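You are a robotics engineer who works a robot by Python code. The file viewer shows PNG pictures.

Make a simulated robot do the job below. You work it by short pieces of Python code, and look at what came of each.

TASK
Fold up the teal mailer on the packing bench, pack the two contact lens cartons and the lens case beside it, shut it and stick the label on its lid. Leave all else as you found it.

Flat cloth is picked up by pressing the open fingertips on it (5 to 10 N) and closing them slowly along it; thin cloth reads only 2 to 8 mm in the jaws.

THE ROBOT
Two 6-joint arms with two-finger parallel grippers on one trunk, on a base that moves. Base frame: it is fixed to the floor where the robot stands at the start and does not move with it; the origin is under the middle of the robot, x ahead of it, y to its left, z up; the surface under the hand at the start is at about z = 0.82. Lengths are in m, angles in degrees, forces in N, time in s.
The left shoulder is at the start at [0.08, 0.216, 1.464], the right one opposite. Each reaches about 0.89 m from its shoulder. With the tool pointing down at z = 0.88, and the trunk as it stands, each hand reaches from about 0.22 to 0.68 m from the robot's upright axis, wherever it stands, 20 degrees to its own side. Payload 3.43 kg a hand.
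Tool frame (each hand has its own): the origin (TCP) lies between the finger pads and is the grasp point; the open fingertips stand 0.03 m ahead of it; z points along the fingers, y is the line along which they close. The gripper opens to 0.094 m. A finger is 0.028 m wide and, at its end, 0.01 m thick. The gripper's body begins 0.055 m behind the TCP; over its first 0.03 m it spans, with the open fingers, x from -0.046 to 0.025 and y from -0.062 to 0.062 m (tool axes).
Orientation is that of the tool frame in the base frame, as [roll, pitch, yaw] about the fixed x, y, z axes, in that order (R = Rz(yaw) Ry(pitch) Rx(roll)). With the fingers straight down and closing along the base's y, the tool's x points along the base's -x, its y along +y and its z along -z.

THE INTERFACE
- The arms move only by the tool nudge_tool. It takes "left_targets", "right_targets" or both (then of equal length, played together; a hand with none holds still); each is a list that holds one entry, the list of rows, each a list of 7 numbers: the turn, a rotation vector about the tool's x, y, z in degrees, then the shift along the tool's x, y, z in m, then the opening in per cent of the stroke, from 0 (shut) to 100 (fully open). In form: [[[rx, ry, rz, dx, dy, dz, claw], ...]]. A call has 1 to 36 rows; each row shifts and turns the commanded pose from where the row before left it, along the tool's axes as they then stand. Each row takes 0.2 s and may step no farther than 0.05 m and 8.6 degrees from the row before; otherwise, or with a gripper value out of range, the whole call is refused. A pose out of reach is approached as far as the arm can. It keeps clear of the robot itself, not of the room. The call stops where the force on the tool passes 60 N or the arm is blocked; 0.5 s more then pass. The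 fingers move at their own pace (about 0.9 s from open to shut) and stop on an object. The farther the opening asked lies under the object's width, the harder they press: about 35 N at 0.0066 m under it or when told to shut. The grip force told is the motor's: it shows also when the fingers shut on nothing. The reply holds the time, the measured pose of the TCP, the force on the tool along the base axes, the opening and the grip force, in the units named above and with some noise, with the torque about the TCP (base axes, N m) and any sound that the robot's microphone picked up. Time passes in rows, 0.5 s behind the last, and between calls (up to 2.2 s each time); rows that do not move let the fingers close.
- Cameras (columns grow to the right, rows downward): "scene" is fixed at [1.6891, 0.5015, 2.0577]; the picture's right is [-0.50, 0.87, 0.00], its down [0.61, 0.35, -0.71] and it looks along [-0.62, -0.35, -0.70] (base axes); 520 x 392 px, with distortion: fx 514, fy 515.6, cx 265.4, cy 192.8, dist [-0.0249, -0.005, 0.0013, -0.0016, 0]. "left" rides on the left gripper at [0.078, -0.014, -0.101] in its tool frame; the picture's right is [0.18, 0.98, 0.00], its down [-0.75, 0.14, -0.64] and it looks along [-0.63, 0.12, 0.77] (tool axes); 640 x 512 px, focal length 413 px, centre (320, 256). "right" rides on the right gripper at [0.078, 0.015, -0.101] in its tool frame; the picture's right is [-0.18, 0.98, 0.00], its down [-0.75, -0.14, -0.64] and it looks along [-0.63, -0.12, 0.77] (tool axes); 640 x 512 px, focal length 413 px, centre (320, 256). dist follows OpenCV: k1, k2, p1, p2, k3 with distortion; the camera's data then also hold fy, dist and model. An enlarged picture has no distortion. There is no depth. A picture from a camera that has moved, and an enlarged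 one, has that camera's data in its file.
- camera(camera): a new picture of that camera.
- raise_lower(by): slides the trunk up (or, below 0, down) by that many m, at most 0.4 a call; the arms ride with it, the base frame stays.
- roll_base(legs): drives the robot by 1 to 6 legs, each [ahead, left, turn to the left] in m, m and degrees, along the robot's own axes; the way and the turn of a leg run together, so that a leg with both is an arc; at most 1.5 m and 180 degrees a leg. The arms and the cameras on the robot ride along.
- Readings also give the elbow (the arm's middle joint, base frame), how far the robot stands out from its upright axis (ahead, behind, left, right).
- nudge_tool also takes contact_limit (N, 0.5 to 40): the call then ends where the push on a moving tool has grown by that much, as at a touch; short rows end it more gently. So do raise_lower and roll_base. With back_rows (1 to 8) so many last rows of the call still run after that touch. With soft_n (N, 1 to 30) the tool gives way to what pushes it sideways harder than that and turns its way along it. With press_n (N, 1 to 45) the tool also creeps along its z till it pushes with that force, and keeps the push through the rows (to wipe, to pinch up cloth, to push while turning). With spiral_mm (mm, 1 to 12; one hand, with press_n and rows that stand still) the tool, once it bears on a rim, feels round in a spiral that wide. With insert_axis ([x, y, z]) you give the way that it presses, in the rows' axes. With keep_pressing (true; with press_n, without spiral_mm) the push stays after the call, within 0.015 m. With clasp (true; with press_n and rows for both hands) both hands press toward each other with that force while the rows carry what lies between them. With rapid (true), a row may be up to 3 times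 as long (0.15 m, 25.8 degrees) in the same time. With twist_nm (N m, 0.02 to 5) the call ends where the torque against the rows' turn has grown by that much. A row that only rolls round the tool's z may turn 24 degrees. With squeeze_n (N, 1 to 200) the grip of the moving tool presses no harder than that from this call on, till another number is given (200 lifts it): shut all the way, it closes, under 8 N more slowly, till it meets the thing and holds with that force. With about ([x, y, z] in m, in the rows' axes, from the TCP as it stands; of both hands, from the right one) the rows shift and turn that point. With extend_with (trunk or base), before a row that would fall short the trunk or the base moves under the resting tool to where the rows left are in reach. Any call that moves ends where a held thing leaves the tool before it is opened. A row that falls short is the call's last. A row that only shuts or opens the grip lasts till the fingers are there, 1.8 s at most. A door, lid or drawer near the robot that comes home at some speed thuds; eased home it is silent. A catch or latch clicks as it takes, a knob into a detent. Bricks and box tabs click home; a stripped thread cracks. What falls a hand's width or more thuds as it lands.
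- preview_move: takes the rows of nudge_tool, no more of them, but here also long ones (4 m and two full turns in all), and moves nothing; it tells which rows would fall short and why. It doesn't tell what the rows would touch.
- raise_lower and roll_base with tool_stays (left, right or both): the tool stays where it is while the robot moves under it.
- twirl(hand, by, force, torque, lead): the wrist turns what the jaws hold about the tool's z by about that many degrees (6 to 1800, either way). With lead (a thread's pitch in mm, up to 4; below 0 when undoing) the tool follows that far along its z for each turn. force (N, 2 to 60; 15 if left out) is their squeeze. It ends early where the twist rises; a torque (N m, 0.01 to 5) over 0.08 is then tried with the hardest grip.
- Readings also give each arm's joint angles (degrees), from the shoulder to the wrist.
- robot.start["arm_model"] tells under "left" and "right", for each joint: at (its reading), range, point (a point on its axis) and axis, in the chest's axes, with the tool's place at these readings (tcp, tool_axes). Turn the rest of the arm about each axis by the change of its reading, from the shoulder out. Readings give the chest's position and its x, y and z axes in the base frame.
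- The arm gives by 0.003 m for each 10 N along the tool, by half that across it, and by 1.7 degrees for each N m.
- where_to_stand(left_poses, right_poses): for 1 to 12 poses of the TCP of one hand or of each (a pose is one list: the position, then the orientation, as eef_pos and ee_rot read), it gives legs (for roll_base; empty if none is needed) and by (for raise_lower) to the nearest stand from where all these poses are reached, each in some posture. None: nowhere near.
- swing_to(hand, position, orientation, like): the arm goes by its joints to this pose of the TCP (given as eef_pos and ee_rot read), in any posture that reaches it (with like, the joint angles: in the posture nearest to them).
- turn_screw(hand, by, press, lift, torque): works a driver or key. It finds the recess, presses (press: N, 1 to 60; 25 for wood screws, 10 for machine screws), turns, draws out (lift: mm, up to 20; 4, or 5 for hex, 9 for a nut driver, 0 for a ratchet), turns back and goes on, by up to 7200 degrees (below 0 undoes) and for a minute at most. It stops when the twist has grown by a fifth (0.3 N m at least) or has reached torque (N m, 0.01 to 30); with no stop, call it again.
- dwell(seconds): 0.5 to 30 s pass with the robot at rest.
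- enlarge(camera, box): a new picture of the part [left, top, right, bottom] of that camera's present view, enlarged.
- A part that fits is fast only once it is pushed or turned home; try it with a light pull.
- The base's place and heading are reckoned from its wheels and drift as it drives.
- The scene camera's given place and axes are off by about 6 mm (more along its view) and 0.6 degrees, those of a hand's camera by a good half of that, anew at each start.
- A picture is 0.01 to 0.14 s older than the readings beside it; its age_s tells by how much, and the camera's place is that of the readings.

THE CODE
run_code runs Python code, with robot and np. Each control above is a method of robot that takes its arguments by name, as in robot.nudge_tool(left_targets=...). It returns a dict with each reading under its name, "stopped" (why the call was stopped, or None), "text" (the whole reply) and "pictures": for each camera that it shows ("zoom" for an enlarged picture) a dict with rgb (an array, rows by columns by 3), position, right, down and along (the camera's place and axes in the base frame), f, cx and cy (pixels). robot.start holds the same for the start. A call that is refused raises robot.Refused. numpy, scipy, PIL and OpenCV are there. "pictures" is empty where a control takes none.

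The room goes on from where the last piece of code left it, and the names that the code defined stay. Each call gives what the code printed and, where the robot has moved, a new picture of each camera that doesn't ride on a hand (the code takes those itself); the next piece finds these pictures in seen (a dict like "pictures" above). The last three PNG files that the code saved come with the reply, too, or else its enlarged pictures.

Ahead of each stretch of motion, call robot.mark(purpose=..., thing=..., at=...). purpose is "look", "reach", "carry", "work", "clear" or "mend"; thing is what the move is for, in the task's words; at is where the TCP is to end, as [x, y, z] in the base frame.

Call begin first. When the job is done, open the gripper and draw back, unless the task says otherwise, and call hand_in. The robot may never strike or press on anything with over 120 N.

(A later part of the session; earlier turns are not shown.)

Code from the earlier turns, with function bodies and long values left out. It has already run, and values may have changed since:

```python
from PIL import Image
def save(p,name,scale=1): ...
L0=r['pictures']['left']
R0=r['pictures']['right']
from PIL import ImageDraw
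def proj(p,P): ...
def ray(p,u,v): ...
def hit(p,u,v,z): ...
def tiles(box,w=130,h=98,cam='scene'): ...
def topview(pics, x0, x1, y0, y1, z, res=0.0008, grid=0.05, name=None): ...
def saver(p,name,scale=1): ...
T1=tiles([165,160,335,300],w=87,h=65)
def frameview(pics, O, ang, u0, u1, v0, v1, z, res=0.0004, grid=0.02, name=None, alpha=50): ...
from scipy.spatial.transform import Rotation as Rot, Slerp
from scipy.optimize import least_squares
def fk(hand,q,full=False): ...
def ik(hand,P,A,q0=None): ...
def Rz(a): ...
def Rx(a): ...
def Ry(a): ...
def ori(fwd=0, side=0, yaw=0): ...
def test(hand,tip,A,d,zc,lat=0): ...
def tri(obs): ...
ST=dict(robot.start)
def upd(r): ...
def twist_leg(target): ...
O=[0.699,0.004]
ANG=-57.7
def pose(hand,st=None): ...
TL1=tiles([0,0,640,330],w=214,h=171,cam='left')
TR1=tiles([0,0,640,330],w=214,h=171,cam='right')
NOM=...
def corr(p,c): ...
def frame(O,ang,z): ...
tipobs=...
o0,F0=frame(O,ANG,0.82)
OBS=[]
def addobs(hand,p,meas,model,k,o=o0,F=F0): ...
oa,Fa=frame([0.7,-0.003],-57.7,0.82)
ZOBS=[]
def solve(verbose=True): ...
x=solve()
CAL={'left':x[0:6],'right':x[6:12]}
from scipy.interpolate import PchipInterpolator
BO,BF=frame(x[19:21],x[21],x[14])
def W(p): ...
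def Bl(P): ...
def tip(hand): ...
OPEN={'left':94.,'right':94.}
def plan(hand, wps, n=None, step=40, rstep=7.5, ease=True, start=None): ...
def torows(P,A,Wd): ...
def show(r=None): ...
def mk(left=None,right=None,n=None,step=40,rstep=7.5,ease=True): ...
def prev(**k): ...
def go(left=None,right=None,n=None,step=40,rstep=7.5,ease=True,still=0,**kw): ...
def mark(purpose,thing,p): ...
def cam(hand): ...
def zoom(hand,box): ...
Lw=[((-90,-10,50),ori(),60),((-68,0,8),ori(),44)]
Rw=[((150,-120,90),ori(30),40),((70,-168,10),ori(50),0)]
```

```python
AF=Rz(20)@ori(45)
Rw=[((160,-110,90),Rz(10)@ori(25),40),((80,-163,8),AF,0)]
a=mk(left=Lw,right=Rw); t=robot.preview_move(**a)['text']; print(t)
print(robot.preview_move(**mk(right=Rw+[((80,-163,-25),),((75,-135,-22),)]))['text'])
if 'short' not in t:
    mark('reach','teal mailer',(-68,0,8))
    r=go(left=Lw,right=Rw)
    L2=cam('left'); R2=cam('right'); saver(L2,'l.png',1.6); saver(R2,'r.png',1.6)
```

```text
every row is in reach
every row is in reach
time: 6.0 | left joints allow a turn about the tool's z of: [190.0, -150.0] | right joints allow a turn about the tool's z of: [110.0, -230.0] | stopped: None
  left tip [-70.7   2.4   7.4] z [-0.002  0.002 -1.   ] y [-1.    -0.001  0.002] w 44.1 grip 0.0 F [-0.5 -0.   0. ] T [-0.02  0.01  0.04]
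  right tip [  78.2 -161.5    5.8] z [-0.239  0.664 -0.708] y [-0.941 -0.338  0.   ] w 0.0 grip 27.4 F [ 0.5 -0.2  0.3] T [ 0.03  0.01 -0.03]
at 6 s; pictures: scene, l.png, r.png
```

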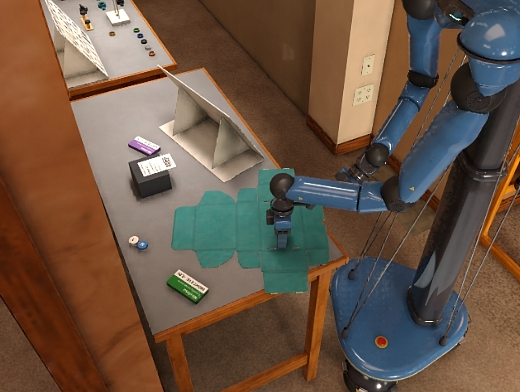

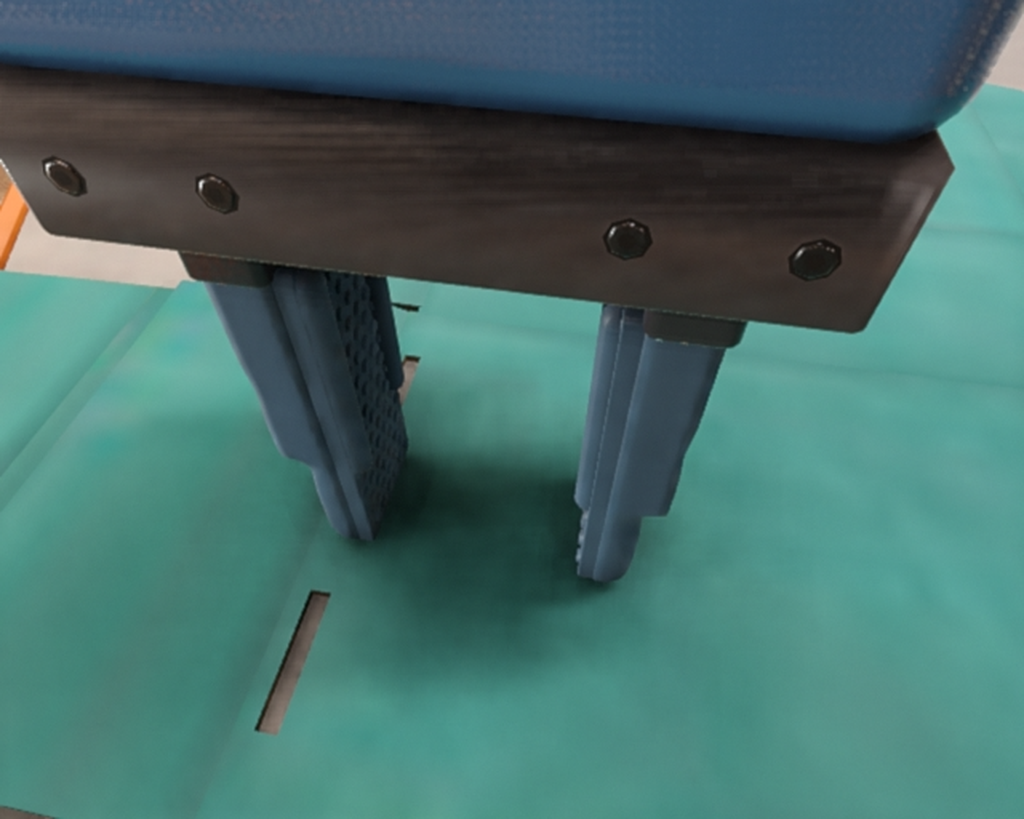

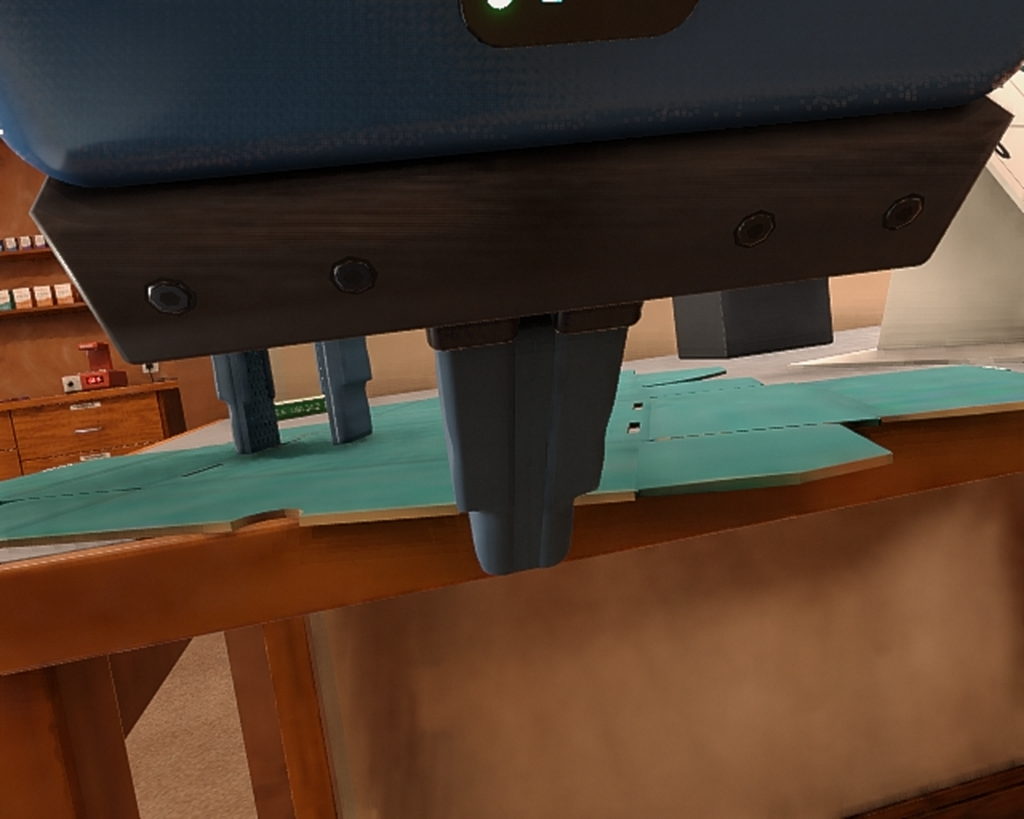

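```python
print(ST['robot x, y, heading'])
mark('work','teal mailer',(-68,0,0))
r=go(left=[((-68,0,3),ori())],still=3,press_n=12,keep_pressing=True)
print(r['text'])
```

```text
[0.4421, 0.3938, -57.3]
time: 7.1 | left joints allow a turn about the tool's z of: [190.0, -150.0] | stopped: None
  left tip [-68.6   1.2   6.7] z [-0.003  0.005 -1.   ] y [-1.    -0.001  0.003] w 43.8 grip 0.0 F [-4.2  1.4 10.4] T [-0.05  0.04  0.  ]
  right tip [  77.9 -161.8    5.9] z [-0.239  0.664 -0.708] y [-0.941 -0.338  0.   ] w 0.0 grip 26.9 F [ 0.2  0.1 -0.4] T [ 0.02 -0.02  0.03]
time: 7.1
left_eef_pos: [0.7673, 0.0349, 0.8531]
left_ee_rot: [179.8, 0.3, 122.2]
left_wrist_force: [4.3, 1.0, 10.4]
left_mean force: [5.06, 2.04, 15.16]
left_still pressing with: 12
left_ft_torque: [0.06, -0.01, 0.0]
left_width: 0.0438
left_finger_force: 0.0
left_joint angles: [-19.0, 11.0, 0.0, 75.4, -0.2, -86.1, 18.7]
left_elbow: [0.6959, 0.337, 1.1144]
right_eef_pos: [0.54, 0.108, 0.8435]
right_ee_rot: [180.0, 44.9, 141.9]
right_wrist_force: [-0.1, -0.2, -0.4]
right_mean force: [-0.15, -0.06, -0.18]
right_ft_torque: [-0.03, 0.01, 0.03]
right_width: 0.0
right_finger_force: 26.9
right_joint angles: [-50.6, -32.1, 0.0, 101.2, -38.9, -35.2, 56.7]
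right_elbow: [0.1484, 0.2305, 1.1362]
left joints allow a turn about the tool's z of: [190.0, -150.0]
trunk travel left (down, up): [-0.795, 0.045]
robot x, y, heading: [0.4422, 0.3938, -57.3]
stands out: [0.525, 0.374, 0.356, 0.418]
chest position: [0.444, 0.3954, 1.4634]
chest axes: [[0.5379, -0.843, 0.001], [0.843, 0.5379, -0.0005], [-0.0001, 0.0011, 1.0]]
at 7 s; pictures: scene
```

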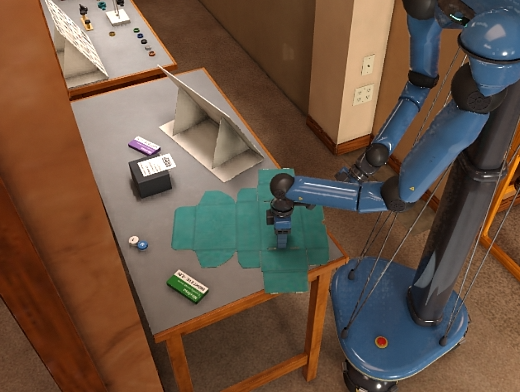

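```python
ZOBS=[0.823]
x=solve(); CAL={'left':x[0:6],'right':x[6:12]}
BO,BF=frame(x[19:21],x[21],0.823)
def outline():
    half=[(0,-132.5),(10,-143),(106.5,-143),(106.5,-141),(146,-139),(170.2,-126),(170.2,-75.5),(166,-72),(106.5,-72),(108.4,-70.4),(184.3,-70.4),(184.3,-66.3),(263.3,-63.4),(263.3,63.4),(184.3,66.3),(184.3,70.4),(108.4,70.4),(106.5,72),(166,72),(170.2,75.5),(170.2,126),(146,139),(106.5,141),(106.5,144),(98,145),(120,153),(145,175),(164.5,202),(164.5,248),(98,272),(98,279),(93,279),(93,330),(75,347),(0,347)]
    return np.array([(a,b,0) for a,b in half]+[(-a,b,0) for a,b in half[::-1]],float)
def slots(): return [np.array([(su*102+a,sv*36.4+b,0) for a,b in[(-2.3,-14.3),(2.3,-14.3),(2.3,14.3),(-2.3,14.3),(-2.3,-14.3)]]) for su in(-1,1) for sv in(-1,1)]
def overlay(p,polys,name,scale=2,rot=True,colors=None):
    im=Image.fromarray(p['rgb'].astype(np.uint8)); im=im.resize((int(im.width*scale),int(im.height*scale)),Image.LANCZOS); d=ImageDraw.Draw(im)
    for i,pl in enumerate(polys):
        pl=np.asarray(pl,float); Pw=BO+pl@BF.T/1000
        for a,b in zip(Pw[:-1],Pw[1:]):
            seg=np.linspace(a,b,12); seg=seg[((seg-p['position'])@p['along'])>0.02]
            if len(seg)>1: d.line([tuple(q) for q in (proj(p,seg))*scale],fill=(colors[i] if colors else 'red'),width=1)
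    if rot: im=im.rotate(180)
    im.save(name); return im
L3=cam('left'); R3=cam('right')
overlay(L3,[outline()]+slots(),'l.png'); overlay(R3,[outline()]+slots(),'r.png'); show()
```

```text
[ 4.00000e-03 -6.80000e-03  2.50000e-03 -4.90000e-03 -1.00000e-04
 -5.40000e-03 -8.00000e-04 -4.80000e-03  2.60000e-03  1.50000e-03
  2.10000e-03 -7.20000e-03  1.40000e-02  1.30000e-03  8.22400e-01
  1.00230e+00  6.97400e-01 -1.70000e-03 -5.80963e+01  7.07100e-01
  1.90000e-03 -5.78793e+01]
[ 0.4  0.4  0.5  1.1 -0.3 -0.9 -0.2 -0.  -0.6  0.6  0.5  1.  -0.4  0.
 -0.1 -2.4 -0.1 -0.7 -0.1 -0.8 -1.2  0.2 -0.1  0.3 -0.7  1.1  0.5 -0.6
  0.3  0.3  0.8  0.1  0.6 -0.1  2.   0.1 -0.   1.1 -2.4 -0.3  0.7  0.
  0.   0.4  0.3  0.1 -0.2 -0.5 -1.   0.  -0.4  0.   0.4 -0.3  0.6 -1.
  0.4 -1.2 -0.  -1.4 -0.1 -0.7  0.4  0.4  0.5 -1.8  0.5  2.7  0.2  0.3
 -1.2]
  left tip [-68.7   4.3   0.1] z [-0.003  0.005 -1.   ] y [-1.    -0.001  0.003] w 43.8 grip 0.0 F [-4.2  1.4 10.4] T [-0.05  0.04  0.  ]
  right tip [  77.9 -158.7   -0.8] z [-0.239  0.664 -0.708] y [-0.941 -0.338  0.   ] w 0.0 grip 26.9 F [ 0.2  0.1 -0.4] T [ 0.02 -0.02  0.03]
at 7 s; pictures: l.png, r.png
```

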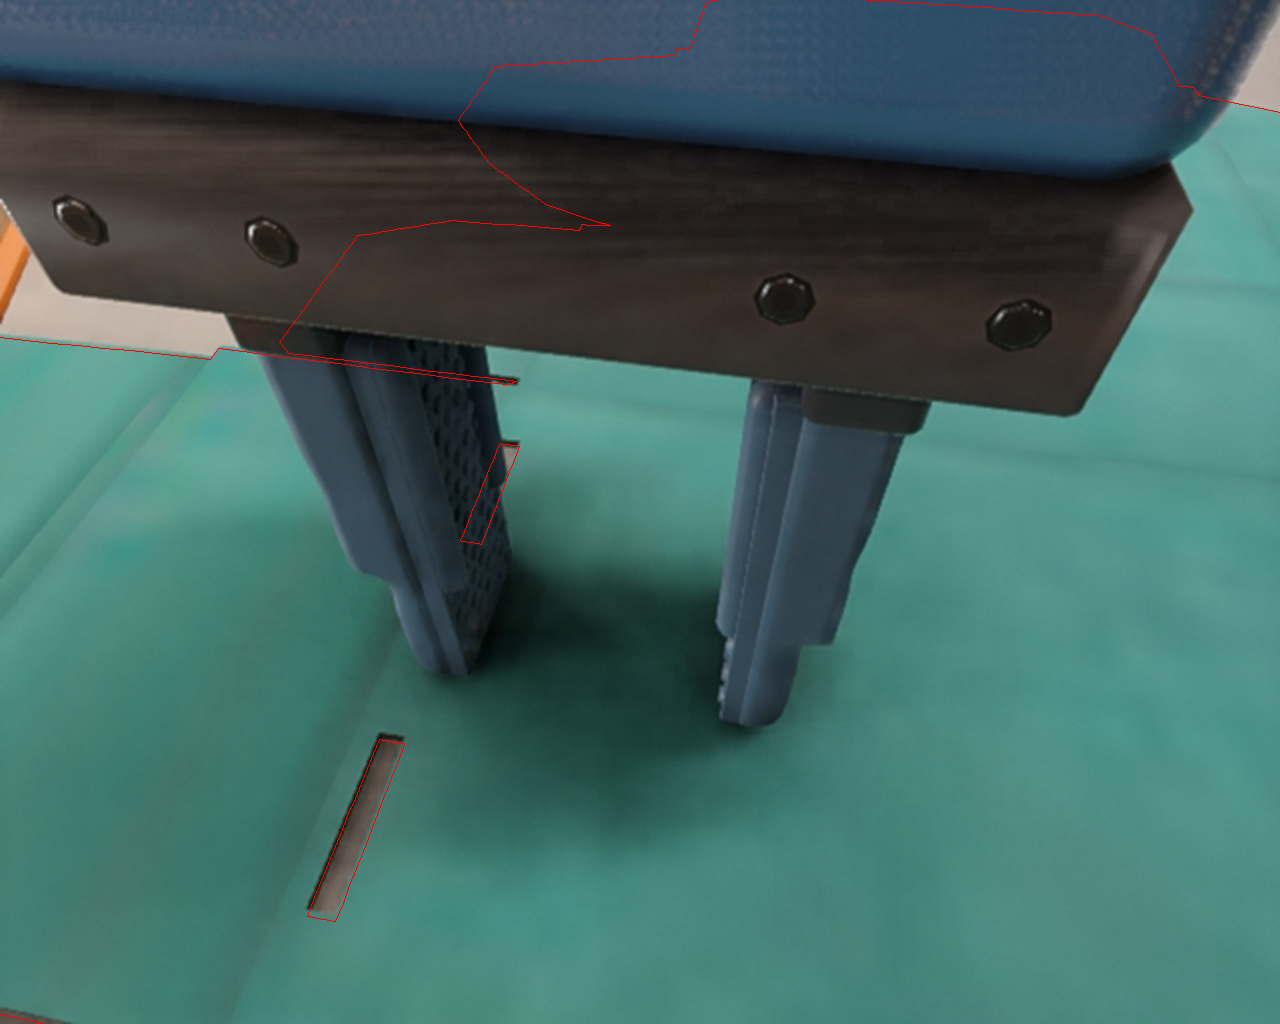

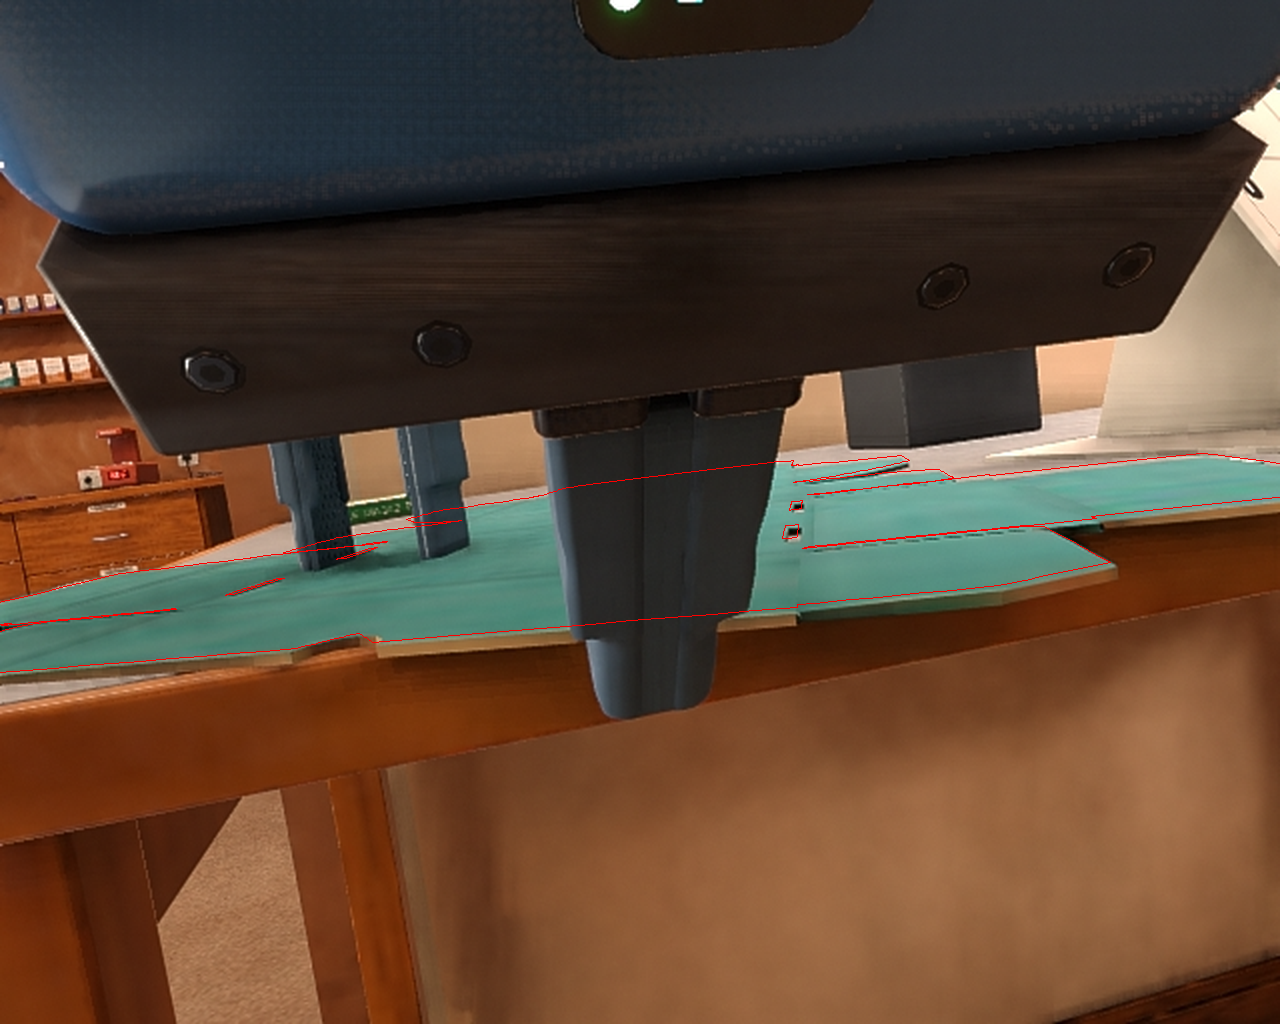

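```python
def fw(th,r=57,u=78): 
    t=np.radians(th); return (u,-69-r*np.cos(t)-2.3*np.sin(t)-12.7,r*np.sin(t)-2.3*np.cos(t)-9.9)
mark('work','teal mailer front wall',fw(105))
wp=[((79,-161,-12),AF),((79,-156,-29),),((79,-141,-31),)]+[(fw(t),) for t in(0,20,40,60,80,95,105)]
r=go(right=wp,step=14,still=3); print(ST.get('right_mean force'),ST.get('left_still pressing with'))
def fold_pt(p,axis_pt,axis,ang): return Rot.from_rotvec(np.array(axis,float)*np.radians(ang)).apply(np.asarray(p,float)-axis_pt)+axis_pt
L3=cam('left'); R3=cam('right'); saver(L3,'l.png',1.6); saver(R3,'r.png',1.6)
save(zoom('scene',[240,160,360,270]),'z.png',2)
```

```text
time: 10.4 | right joints allow a turn about the tool's z of: [150.0, -180.0] | stopped: None
  left tip [-67.4   5.7  -0.1] z [ 0.     0.009 -1.   ] y [-1.     0.002 -0.   ] w 44.2 grip 0.8 F [-0.3  2.4 12. ] T [-0.05  0.07  0.07]
  right tip [ 80.3 -71.1  49.3] z [-0.245  0.666 -0.705] y [-0.937 -0.348 -0.004] w 0.0 grip 26.7 F [ 1.9 -3.1  2.6] T [ 0.   -0.01 -0.06]
[-3.62, 1.49, 1.74] 12
at 10 s; pictures: scene, l.png, r.png, z.png
```

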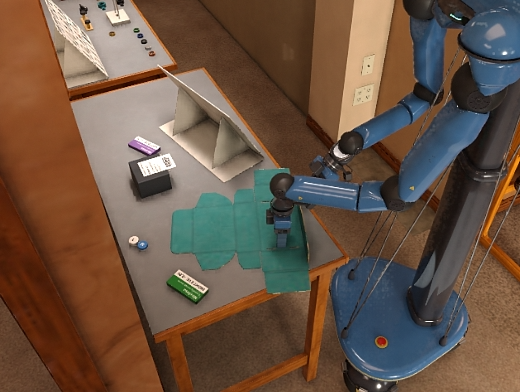

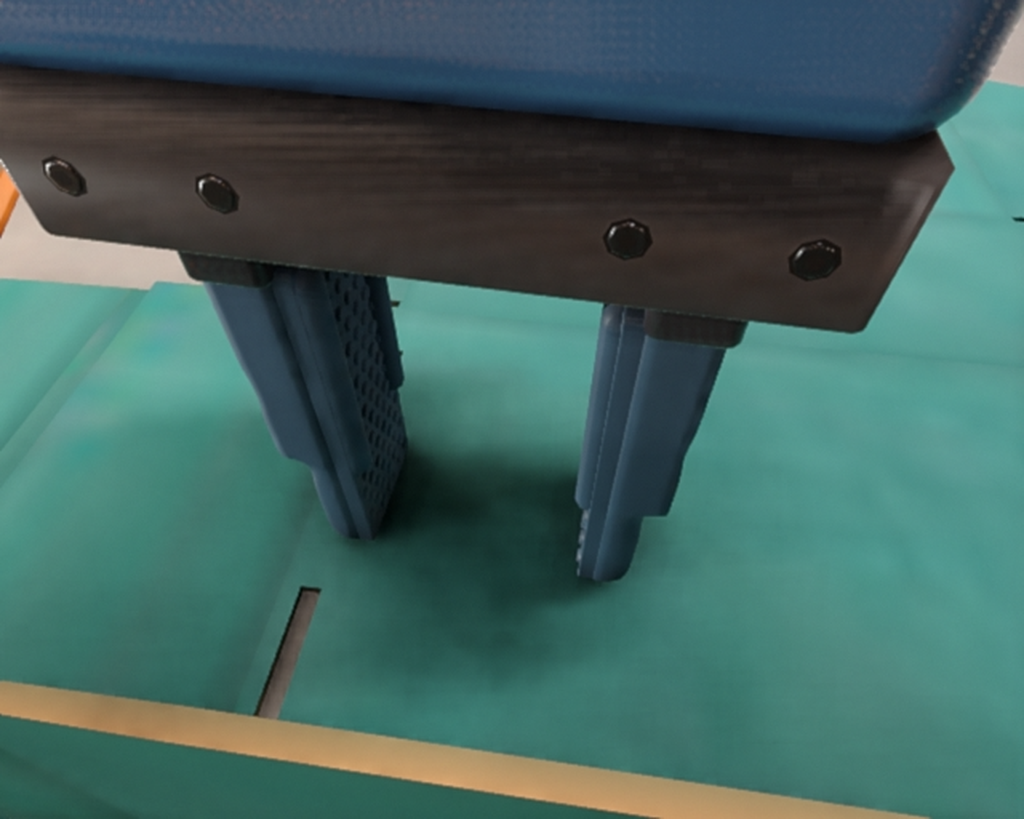

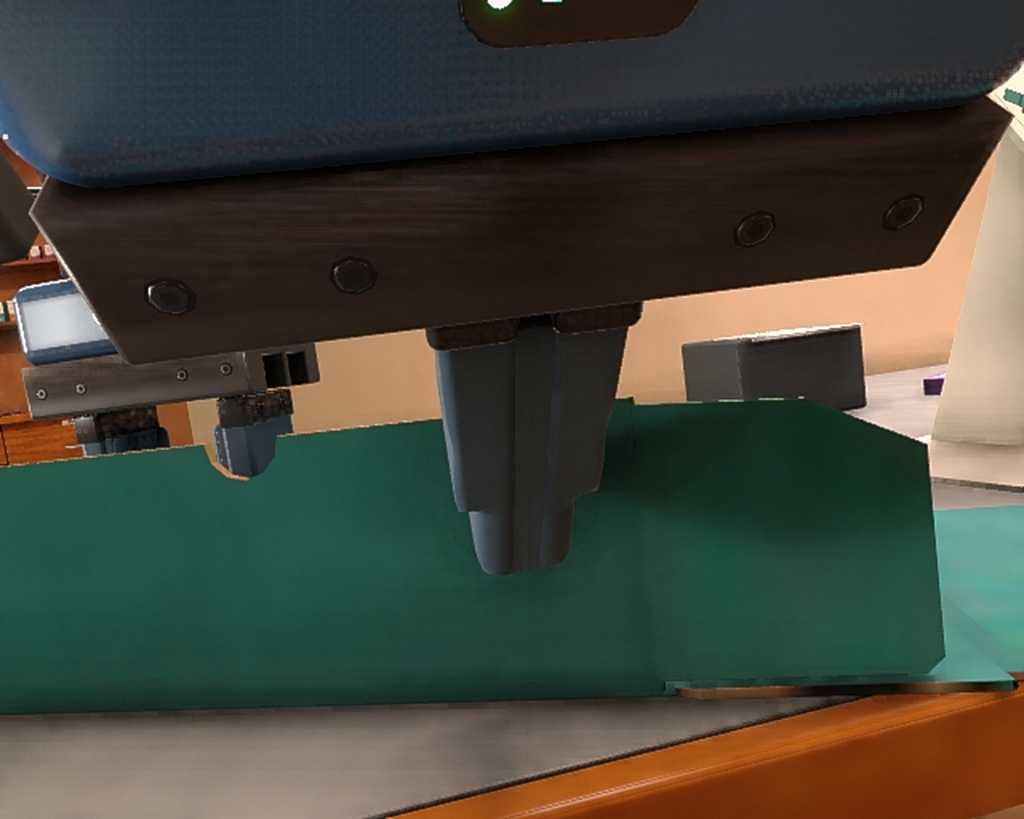

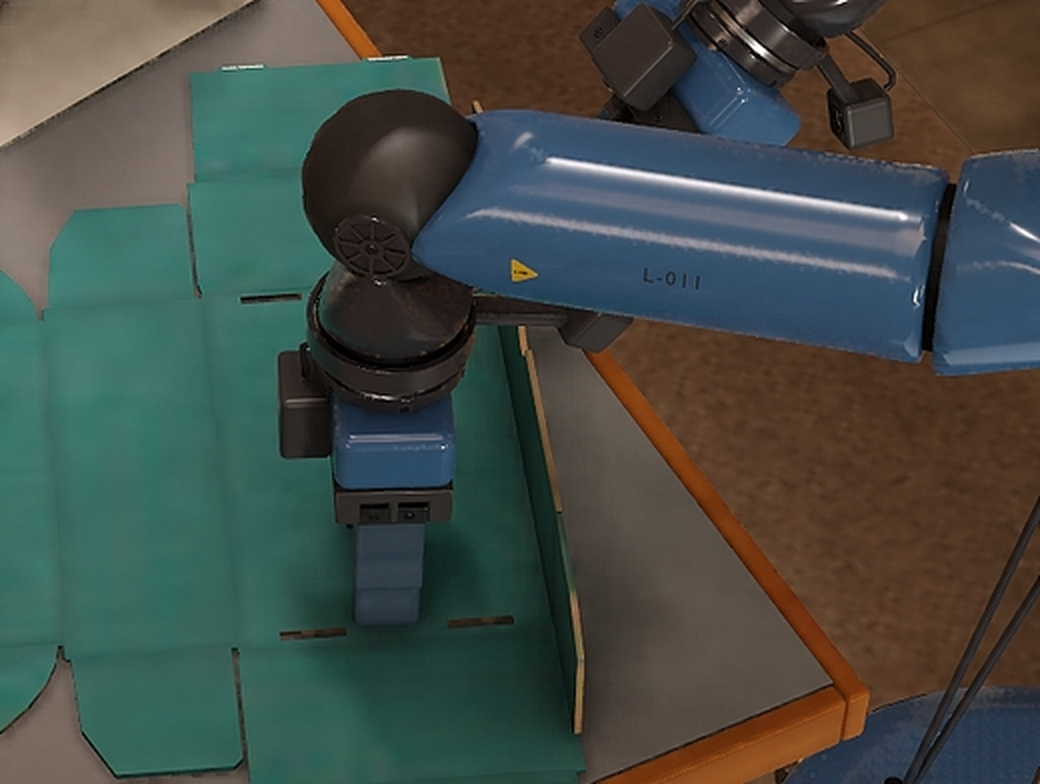

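```python
def rot_about(P,pt,ax,ang): return Rot.from_rotvec(np.array(ax,float)*np.radians(ang)).apply(np.asarray(P,float)-pt)+pt
def P3(l): return np.array([(a,b,0) for a,b in l]+[(l[0][0],l[0][1],0)],float)
def model(s):
    g=lambda k:s.get(k,0); out={}
    out['base']=P3([(-108.4,-69),(108.4,-69),(108.4,69),(-108.4,69)])
    F=lambda P:rot_about(P,np.array([0,-69,0]),(-1,0,0),g('f')); Bk=lambda P:rot_about(P,np.array([0,69,0]),(1,0,0),g('b'))
    Ld=lambda P:Bk(rot_about(P,np.array([0,144.5,0]),(1,0,0),g('lid')))
    out['f']=F(P3([(-106.5,-69),(-106.5,-143),(-10,-143),(0,-132.5),(10,-143),(106.5,-143),(106.5,-69)]))
    out['b']=Bk(P3([(-106.5,69),(-106.5,144),(106.5,144),(106.5,69)]))
    out['lid']=Ld(P3([(-98,144.5),(-98,279),(98,279),(98,144.5)]))
    out['flap']=Ld(rot_about(P3([(-93,279),(-93,330),(-88,342),(-75,347),(75,347),(88,342),(93,330),(93,279)]),np.array([0,279,0]),(1,0,0),g('flap')))
    for n,su in(('r',1),('l',-1)):
        m=np.array([su,1,1]); ax=(0,-su,0)
        ear=[(106.5,72),(166,72),(170.2,75.5),(170.2,126),(146,139),(106.5,141)]
        out['eb'+n]=Bk(rot_about(P3(ear)*m,np.array([su*105.5,0,0]),ax,g('eb'+n)))
        out['ef'+n]=F(rot_about(P3(ear)*m*[1,-1,1],np.array([su*105.5,0,0]),ax,g('ef'+n)))
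        out['w'+n]=Ld(rot_about(P3([(98,145),(110,148),(120,153),(133,163),(145,175),(164.5,202),(164.5,248),(98,272)])*m,np.array([su*97,0,0]),ax,g('w'+n)))
        S=lambda P:rot_about(P,np.array([su*108.4,0,0]),ax,g('s'+n)); T=lambda P:S(rot_about(P,np.array([su*184.3,0,0]),ax,g('t'+n)))
        out['s'+n]=S(P3([(108.4,-70.4),(184.3,-70.4),(184.3,70.4),(108.4,70.4)])*m)
        out['t'+n]=T(P3([(184.3,-66.3),(190,-66.3),(190,66.3),(184.3,66.3)])*m)
        out['i'+n]=T(rot_about(P3([(190,-66.3),(263.3,-63.4),(263.3,63.4),(190,66.3)])*m,np.array([su*190,0,0]),ax,g('i'+n)))
    for i,sl in enumerate(slots()): out['slot%d'%i]=sl
    return out
MS={}
def ov(p,name,s=None,scale=1.8,rot=True,keys=None):
    m=model(MS if s is None else s); return overlay(p,[v for k,v in m.items() if keys is None or k in keys],name,scale,rot)
def shiftB(du,dv,dang):
    global BO,BF
    BO=BO+BF@np.array([du,dv,0])/1000; BF=Rz(dang)@BF
mark('clear','teal mailer front wall',fw(70,u=88))
r=go(right=[(fw(88,u=80),),(fw(68,u=88),)],step=14,still=3); print(ST.get('right_mean force'))
L3=cam('left'); R3=cam('right'); MS={'f':80}
ov(L3,'l.png'); ov(R3,'r.png')
Z=zoom('scene',[240,160,360,270]); save(Z,'z.png',2)
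```

```text
time: 11.9 | right joints allow a turn about the tool's z of: [150.0, -190.0] | stopped: None
  left tip [-67.3   5.6  -0.1] z [ 0.002  0.005 -1.   ] y [-1.     0.    -0.002] w 44.2 grip 0.6 F [-0.3  2.1 12.3] T [-0.09  0.09  0.08]
  right tip [  85.3 -103.8   39.4] z [-0.247  0.663 -0.707] y [-0.937 -0.35  -0.001] w 0.0 grip 27.9 F [-0.4 -0.2 -0.1] T [ 0.01 -0.01  0.  ]
[-0.14, 0.02, 0.05]
at 12 s; pictures: scene, l.png, r.png, z.png
```

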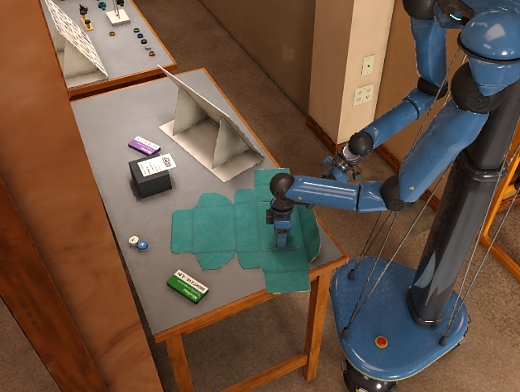

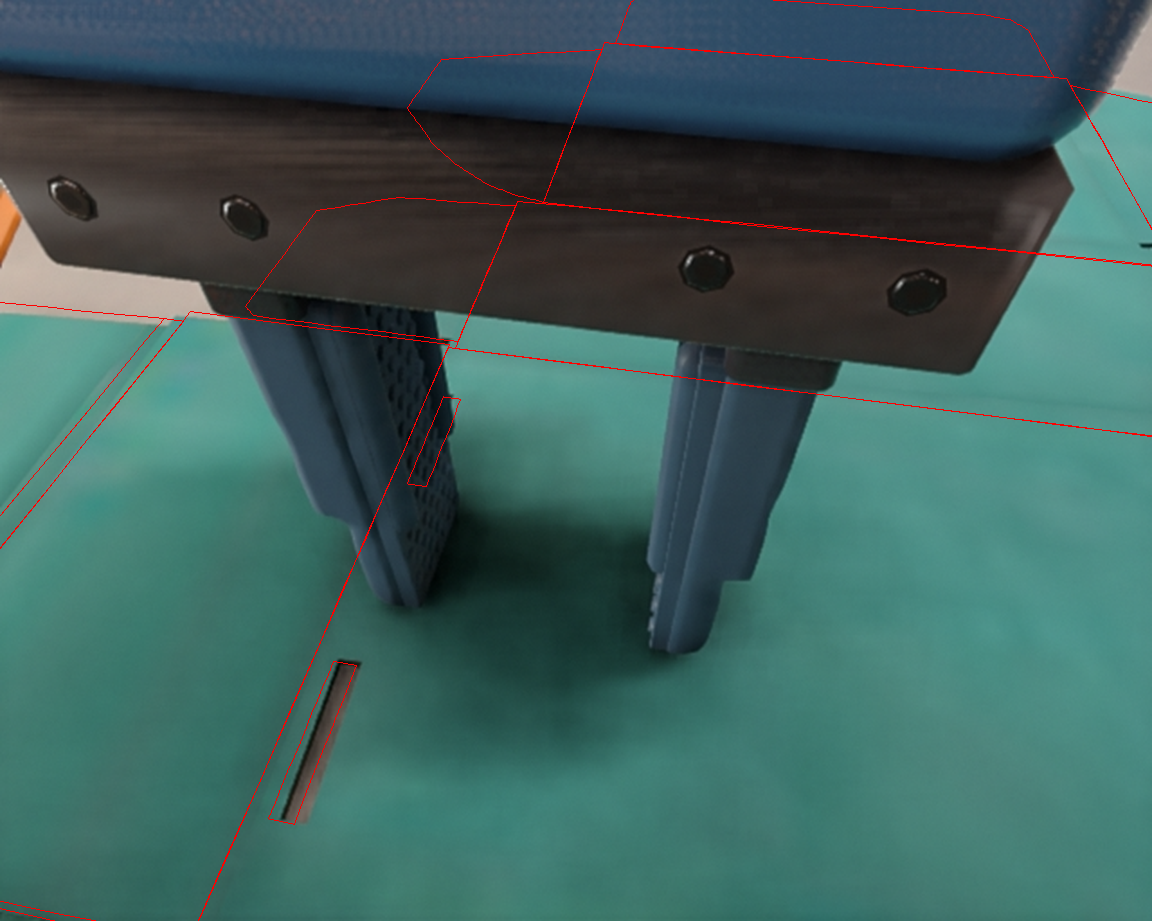

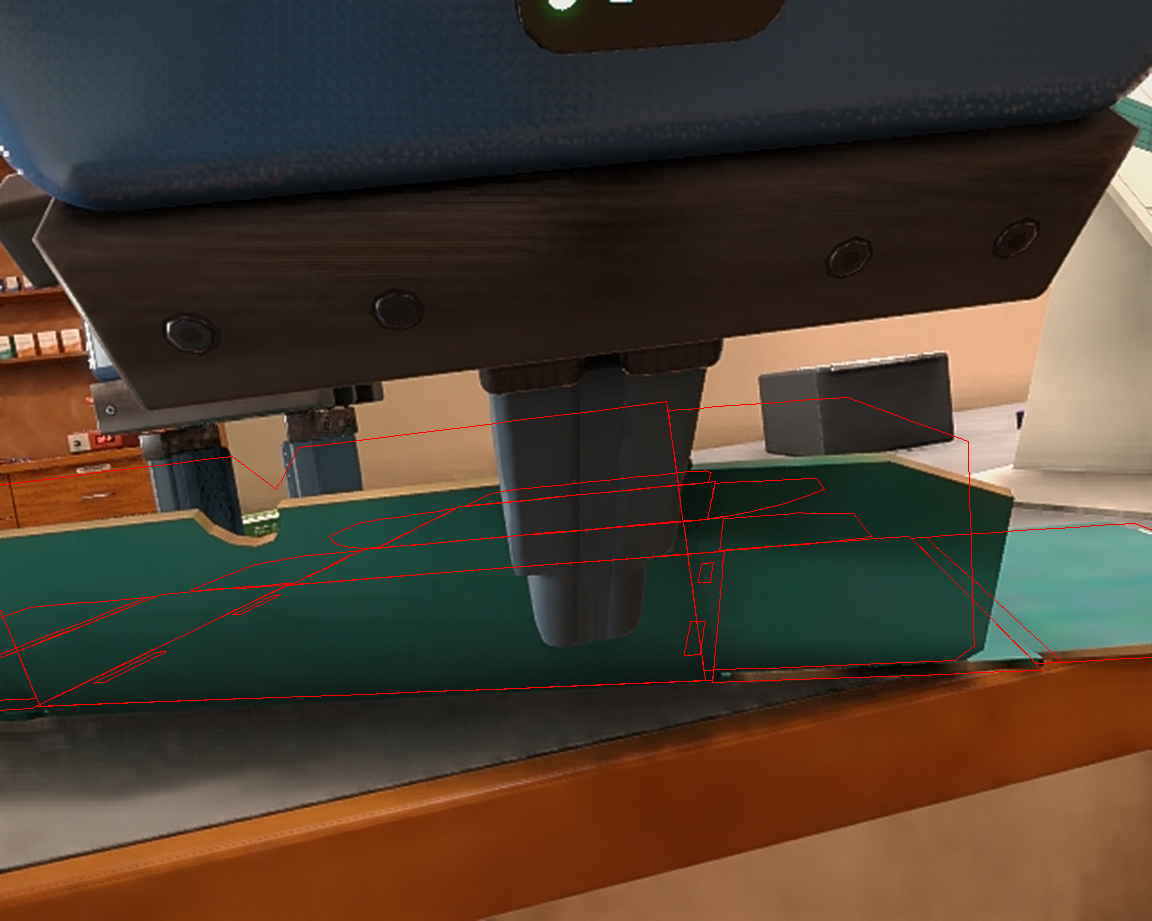

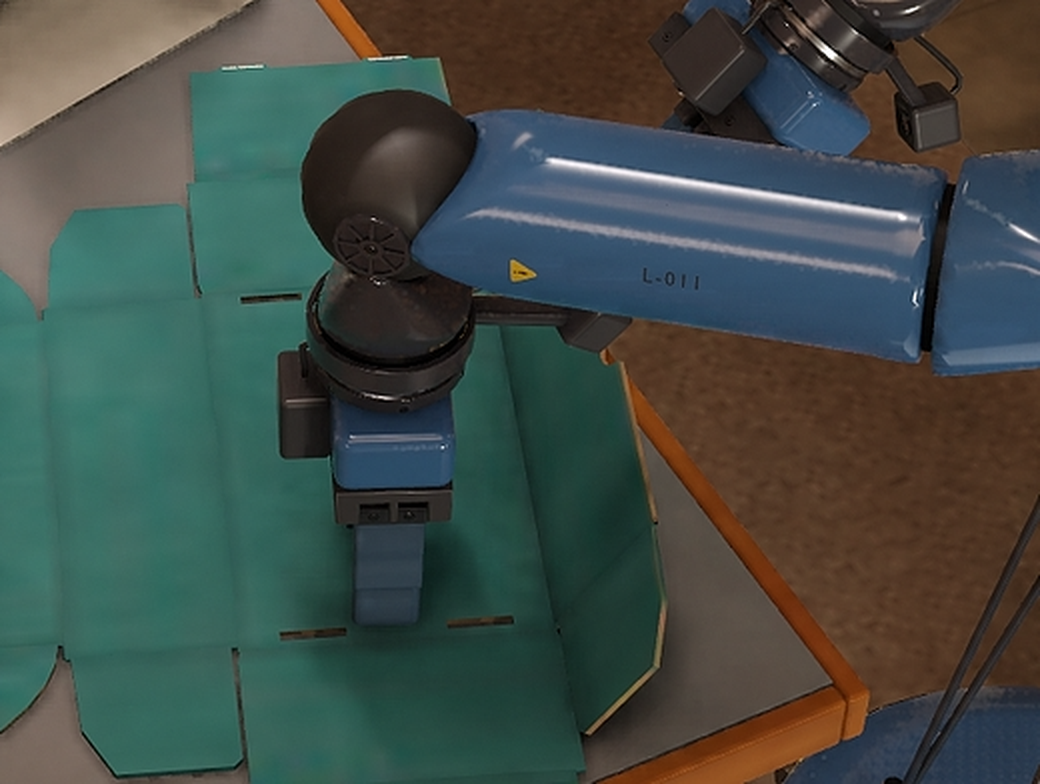

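```python
os_,Fs=frame([0.700,-0.003],-58.5,0.82)
SP=[((-100.4,37.2),(-102,36.4)),((-99.2,-35.6),(-102,-36.4)),((103.2,40.2),(102,36.4)),((104.4,-32.8),(102,-36.4)),((-262.2,61.6),(-263.3,63.4)),((-260,-64.4),(-263.3,-63.4)),((264.4,68.8),(263.3,63.4)),((266.4,-56.8),(263.3,-63.4)),((-165.6,247.6),(-164.5,248)),((161.2,252.8),(164.5,248)),((-100.4,278.8),(-97.5,279)),((94.4,282.4),(97.5,279)),((-102.8,-142),(-106.3,-143)),((109.2,-139.6),(106.3,-143))]
sp={k:T1[0][k] for k in T1[0] if k!='rgb'}
def f(c):
    p=corr(sp,c); res=[]
    for m,b in SP: res+=list((proj(p,W([b[0],b[1],0]))-proj(sp,os_+Fs@np.array([m[0],m[1],0])/1000))/1.0)
    return np.r_[res,c[:3]/0.012,c[3:]/0.012]
s=least_squares(f,np.zeros(6),x_scale=0.01); CAL['scene']=s.x; print(np.round(s.x,4),np.round(s.fun,1))
def mpt(s,panel,uv):
    # a point of the flat blank carried by its panel
    M0=model({})[panel]; M1=model(s)[panel]
    a,b,c=0,1,2
    X0=np.stack([M0[b]-M0[a],M0[c]-M0[a]],1)[:2]; k=np.linalg.solve(X0,np.array(uv[:2],float)-M0[a][:2])
    e1,e2=M1[b]-M1[a],M1[c]-M1[a]; n=np.cross(e1,e2); n/=np.linalg.norm(n); n*=np.sign(np.linalg.det(X0))
    return M1[a]+k[0]*e1+k[1]*e2+(uv[2] if len(uv)>2 else 0)*n
def px(p,c,r,scale,rot):
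    H,Wd=p['rgb'].shape[:2]
    return np.array([Wd-c/scale,H-r/scale]) if rot else np.array([c/scale,r/scale])
def fit(obs,keys,movepose=True,apply=True):
    def f(x):
        s=dict(MS); s.update(dict(zip(keys,x[3:]))); res=[]
        for p,q,panel,uv in obs:
            P=W(Rz(x[2])@mpt(s,panel,uv)+[x[0],x[1],0]); dist=(P-p['position'])@p['along']
            res+=list((proj(p,P)-q)*dist/p['f']*1000)
        return np.r_[res,x[:3]*(0.02 if movepose else 100)]
    s=least_squares(f,np.r_[0,0,0,[MS.get(k,0) for k in keys]].astype(float))
    print('shift',np.round(s.x[:3],2),dict(zip(keys,np.round(s.x[3:],1))),'res mm',np.round(s.fun[:-3],1))
    if apply: shiftB(*s.x[:3]); MS.update(dict(zip(keys,s.x[3:])))
Z=zoom('scene',[240,160,360,270])
obs=[(Z,px(Z,271,298,2,0),'base',(102,36.4)),(Z,px(Z,313,633,2,0),'base',(-102,36.4)),(Z,px(Z,481,622,2,0),'base',(-102,-36.4)),(Z,px(Z,190,73,2,0),'ir',(263.3,63.4)),(Z,px(Z,440,58,2,0),'ir',(263.3,-63.4)),
(Z,px(Z,651,522,2,0),'f',(-106.3,-143)),(Z,px(Z,654,664,2,0),'efl',(-170.2,-126)),(R3,px(R3,196,510,1.8,1),'f',(-10,-143)),(R3,px(R3,1014,491,1.8,1),'efr',(170.2,-126))]
fit(obs,['f'])
ov(Z,'z.png',rot=False,scale=2); ov(R3,'r.png'); show()
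```

```text
[-0.0003  0.0014  0.0035  0.001   0.0042 -0.0117] [ 0.1  0.4 -0.1  0.5  0.2  0.2 -0.3  0.3 -0.4 -0.1  0.9  0.3 -0.9  0.8
  0.9  0.7  0.2  1.2  1.1 -1.1 -1.  -0.7  0.5 -0.4 -0.  -0.9 -1.2 -1.2
 -0.   0.1  0.3  0.1  0.4 -1. ]
shift [0.94 5.32 2.35] {'f': np.float64(57.6)} res mm [ 0.1 -0.4 -0.5 -0.1 -1.  -0.3  0.1 -0.4  0.2 -0.3  1.7  0.6  0.7  0.3
 -0.8  0.5  1.1  2. ]
  left tip [-68.2   3.1  -0.1] z [ 0.002  0.005 -1.   ] y [-0.999  0.041 -0.002] w 44.2 grip 0.6 F [-0.2  2.1 12.3] T [-0.08  0.09  0.08]
  right tip [  79.8 -112.5   39.4] z [-0.22   0.672 -0.707] y [-0.95  -0.312 -0.001] w 0.0 grip 27.9 F [-0.4 -0.2 -0.1] T [ 0.01 -0.01  0.  ]
at 12 s; pictures: z.png, r.png
```

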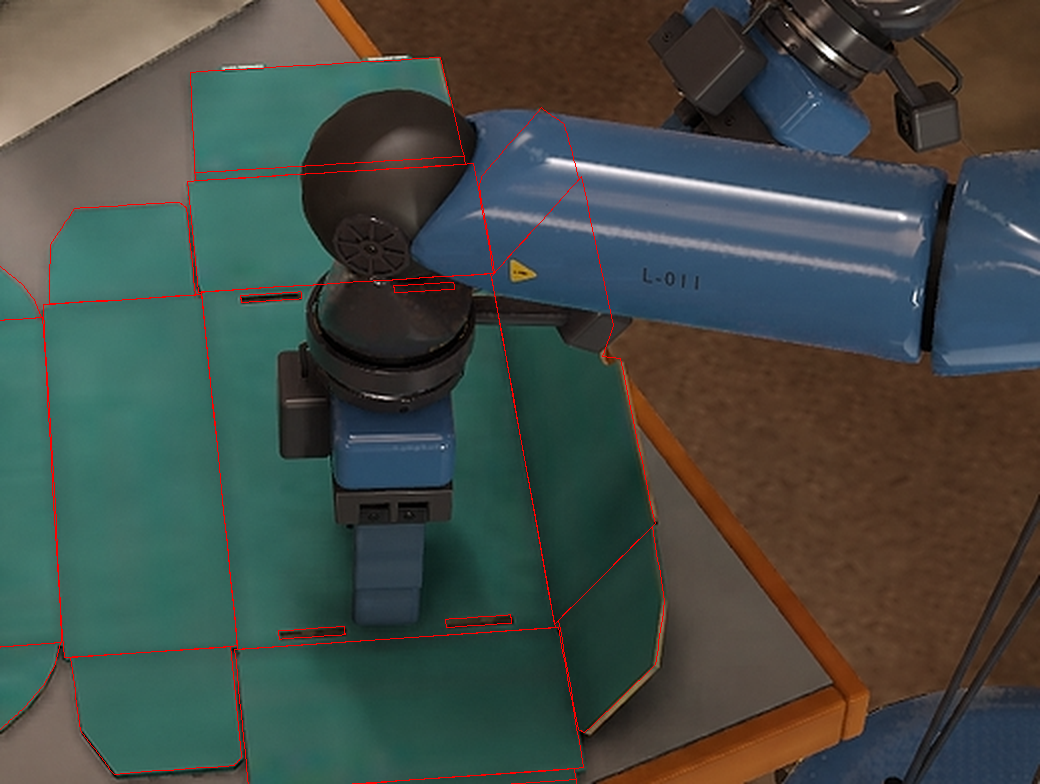

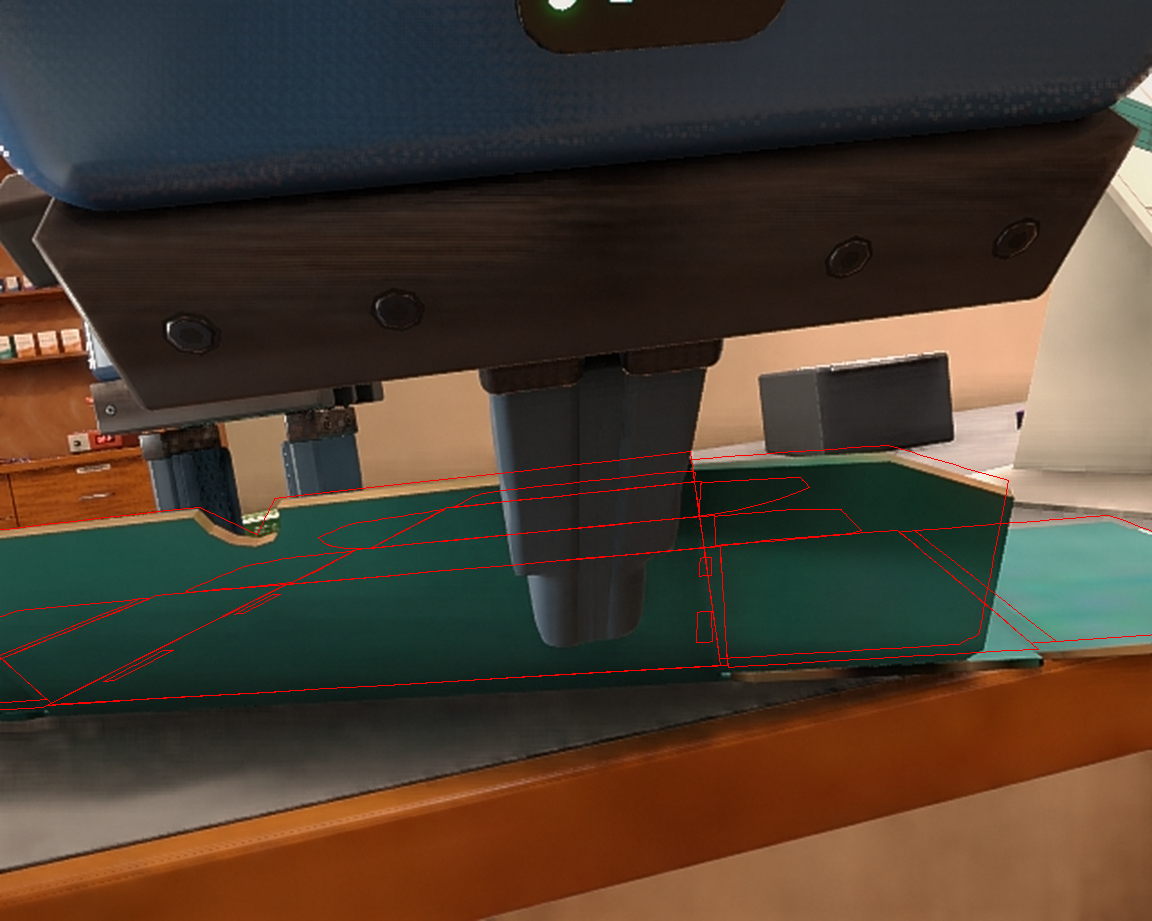

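```python
mark('work','teal mailer front wall',fw(124,r=60,u=45))
r=upd(robot.nudge_tool(left_targets=[[[0,0,0,0,0,0,OPEN['left']/0.94]]*2],press_n=24,keep_pressing=True)); show(r)
AF=Rz(18)@ori(45)
r=go(right=[(fw(70,60,62),AF),(fw(90,60,48),),(fw(108,60,45),),(fw(124,60,45),)],step=14,still=3); print(ST.get('right_mean force'))
L3=cam('left'); R3=cam('right'); MS['f']=124
ov(L3,'l.png'); Z=zoom('scene',[240,160,360,270]); ov(Z,'z.png',rot=False,scale=2)
```

```text
time: 12.6 | left joints allow a turn about the tool's z of: [190.0, -150.0] | stopped: None
  left tip [-68.2   3.1  -0.2] z [ 0.002  0.007 -1.   ] y [-0.999  0.043 -0.002] w 44.2 grip 0.5 F [-1.2  0.1 24.4] T [-0.2   0.15  0.03]
  right tip [  79.8 -114.2   39.5] z [-0.218  0.673 -0.707] y [-0.951 -0.311 -0.002] w 0.0 grip 27.5 F [0.  0.  0.6] T [0.05 0.   0.  ]
time: 14.7 | right joints allow a turn about the tool's z of: [150.0, -190.0] | stopped: None
  left tip [-68.2   3.1  -0.2] z [ 0.002  0.007 -1.   ] y [-0.999  0.043 -0.002] w 44.2 grip 0.4 F [-0.8  1.3 23.6] T [-0.16  0.16  0.02]
  right tip [ 46.1 -51.   42.1] z [-0.215  0.674 -0.707] y [-0.951 -0.308 -0.004] w 0.0 grip 26.9 F [-0.8 -3.8  0.1] T [-0.06 -0.02 -0.01]
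[-3.35, 2.45, -0.03]
at 15 s; pictures: scene, l.png, z.png
```

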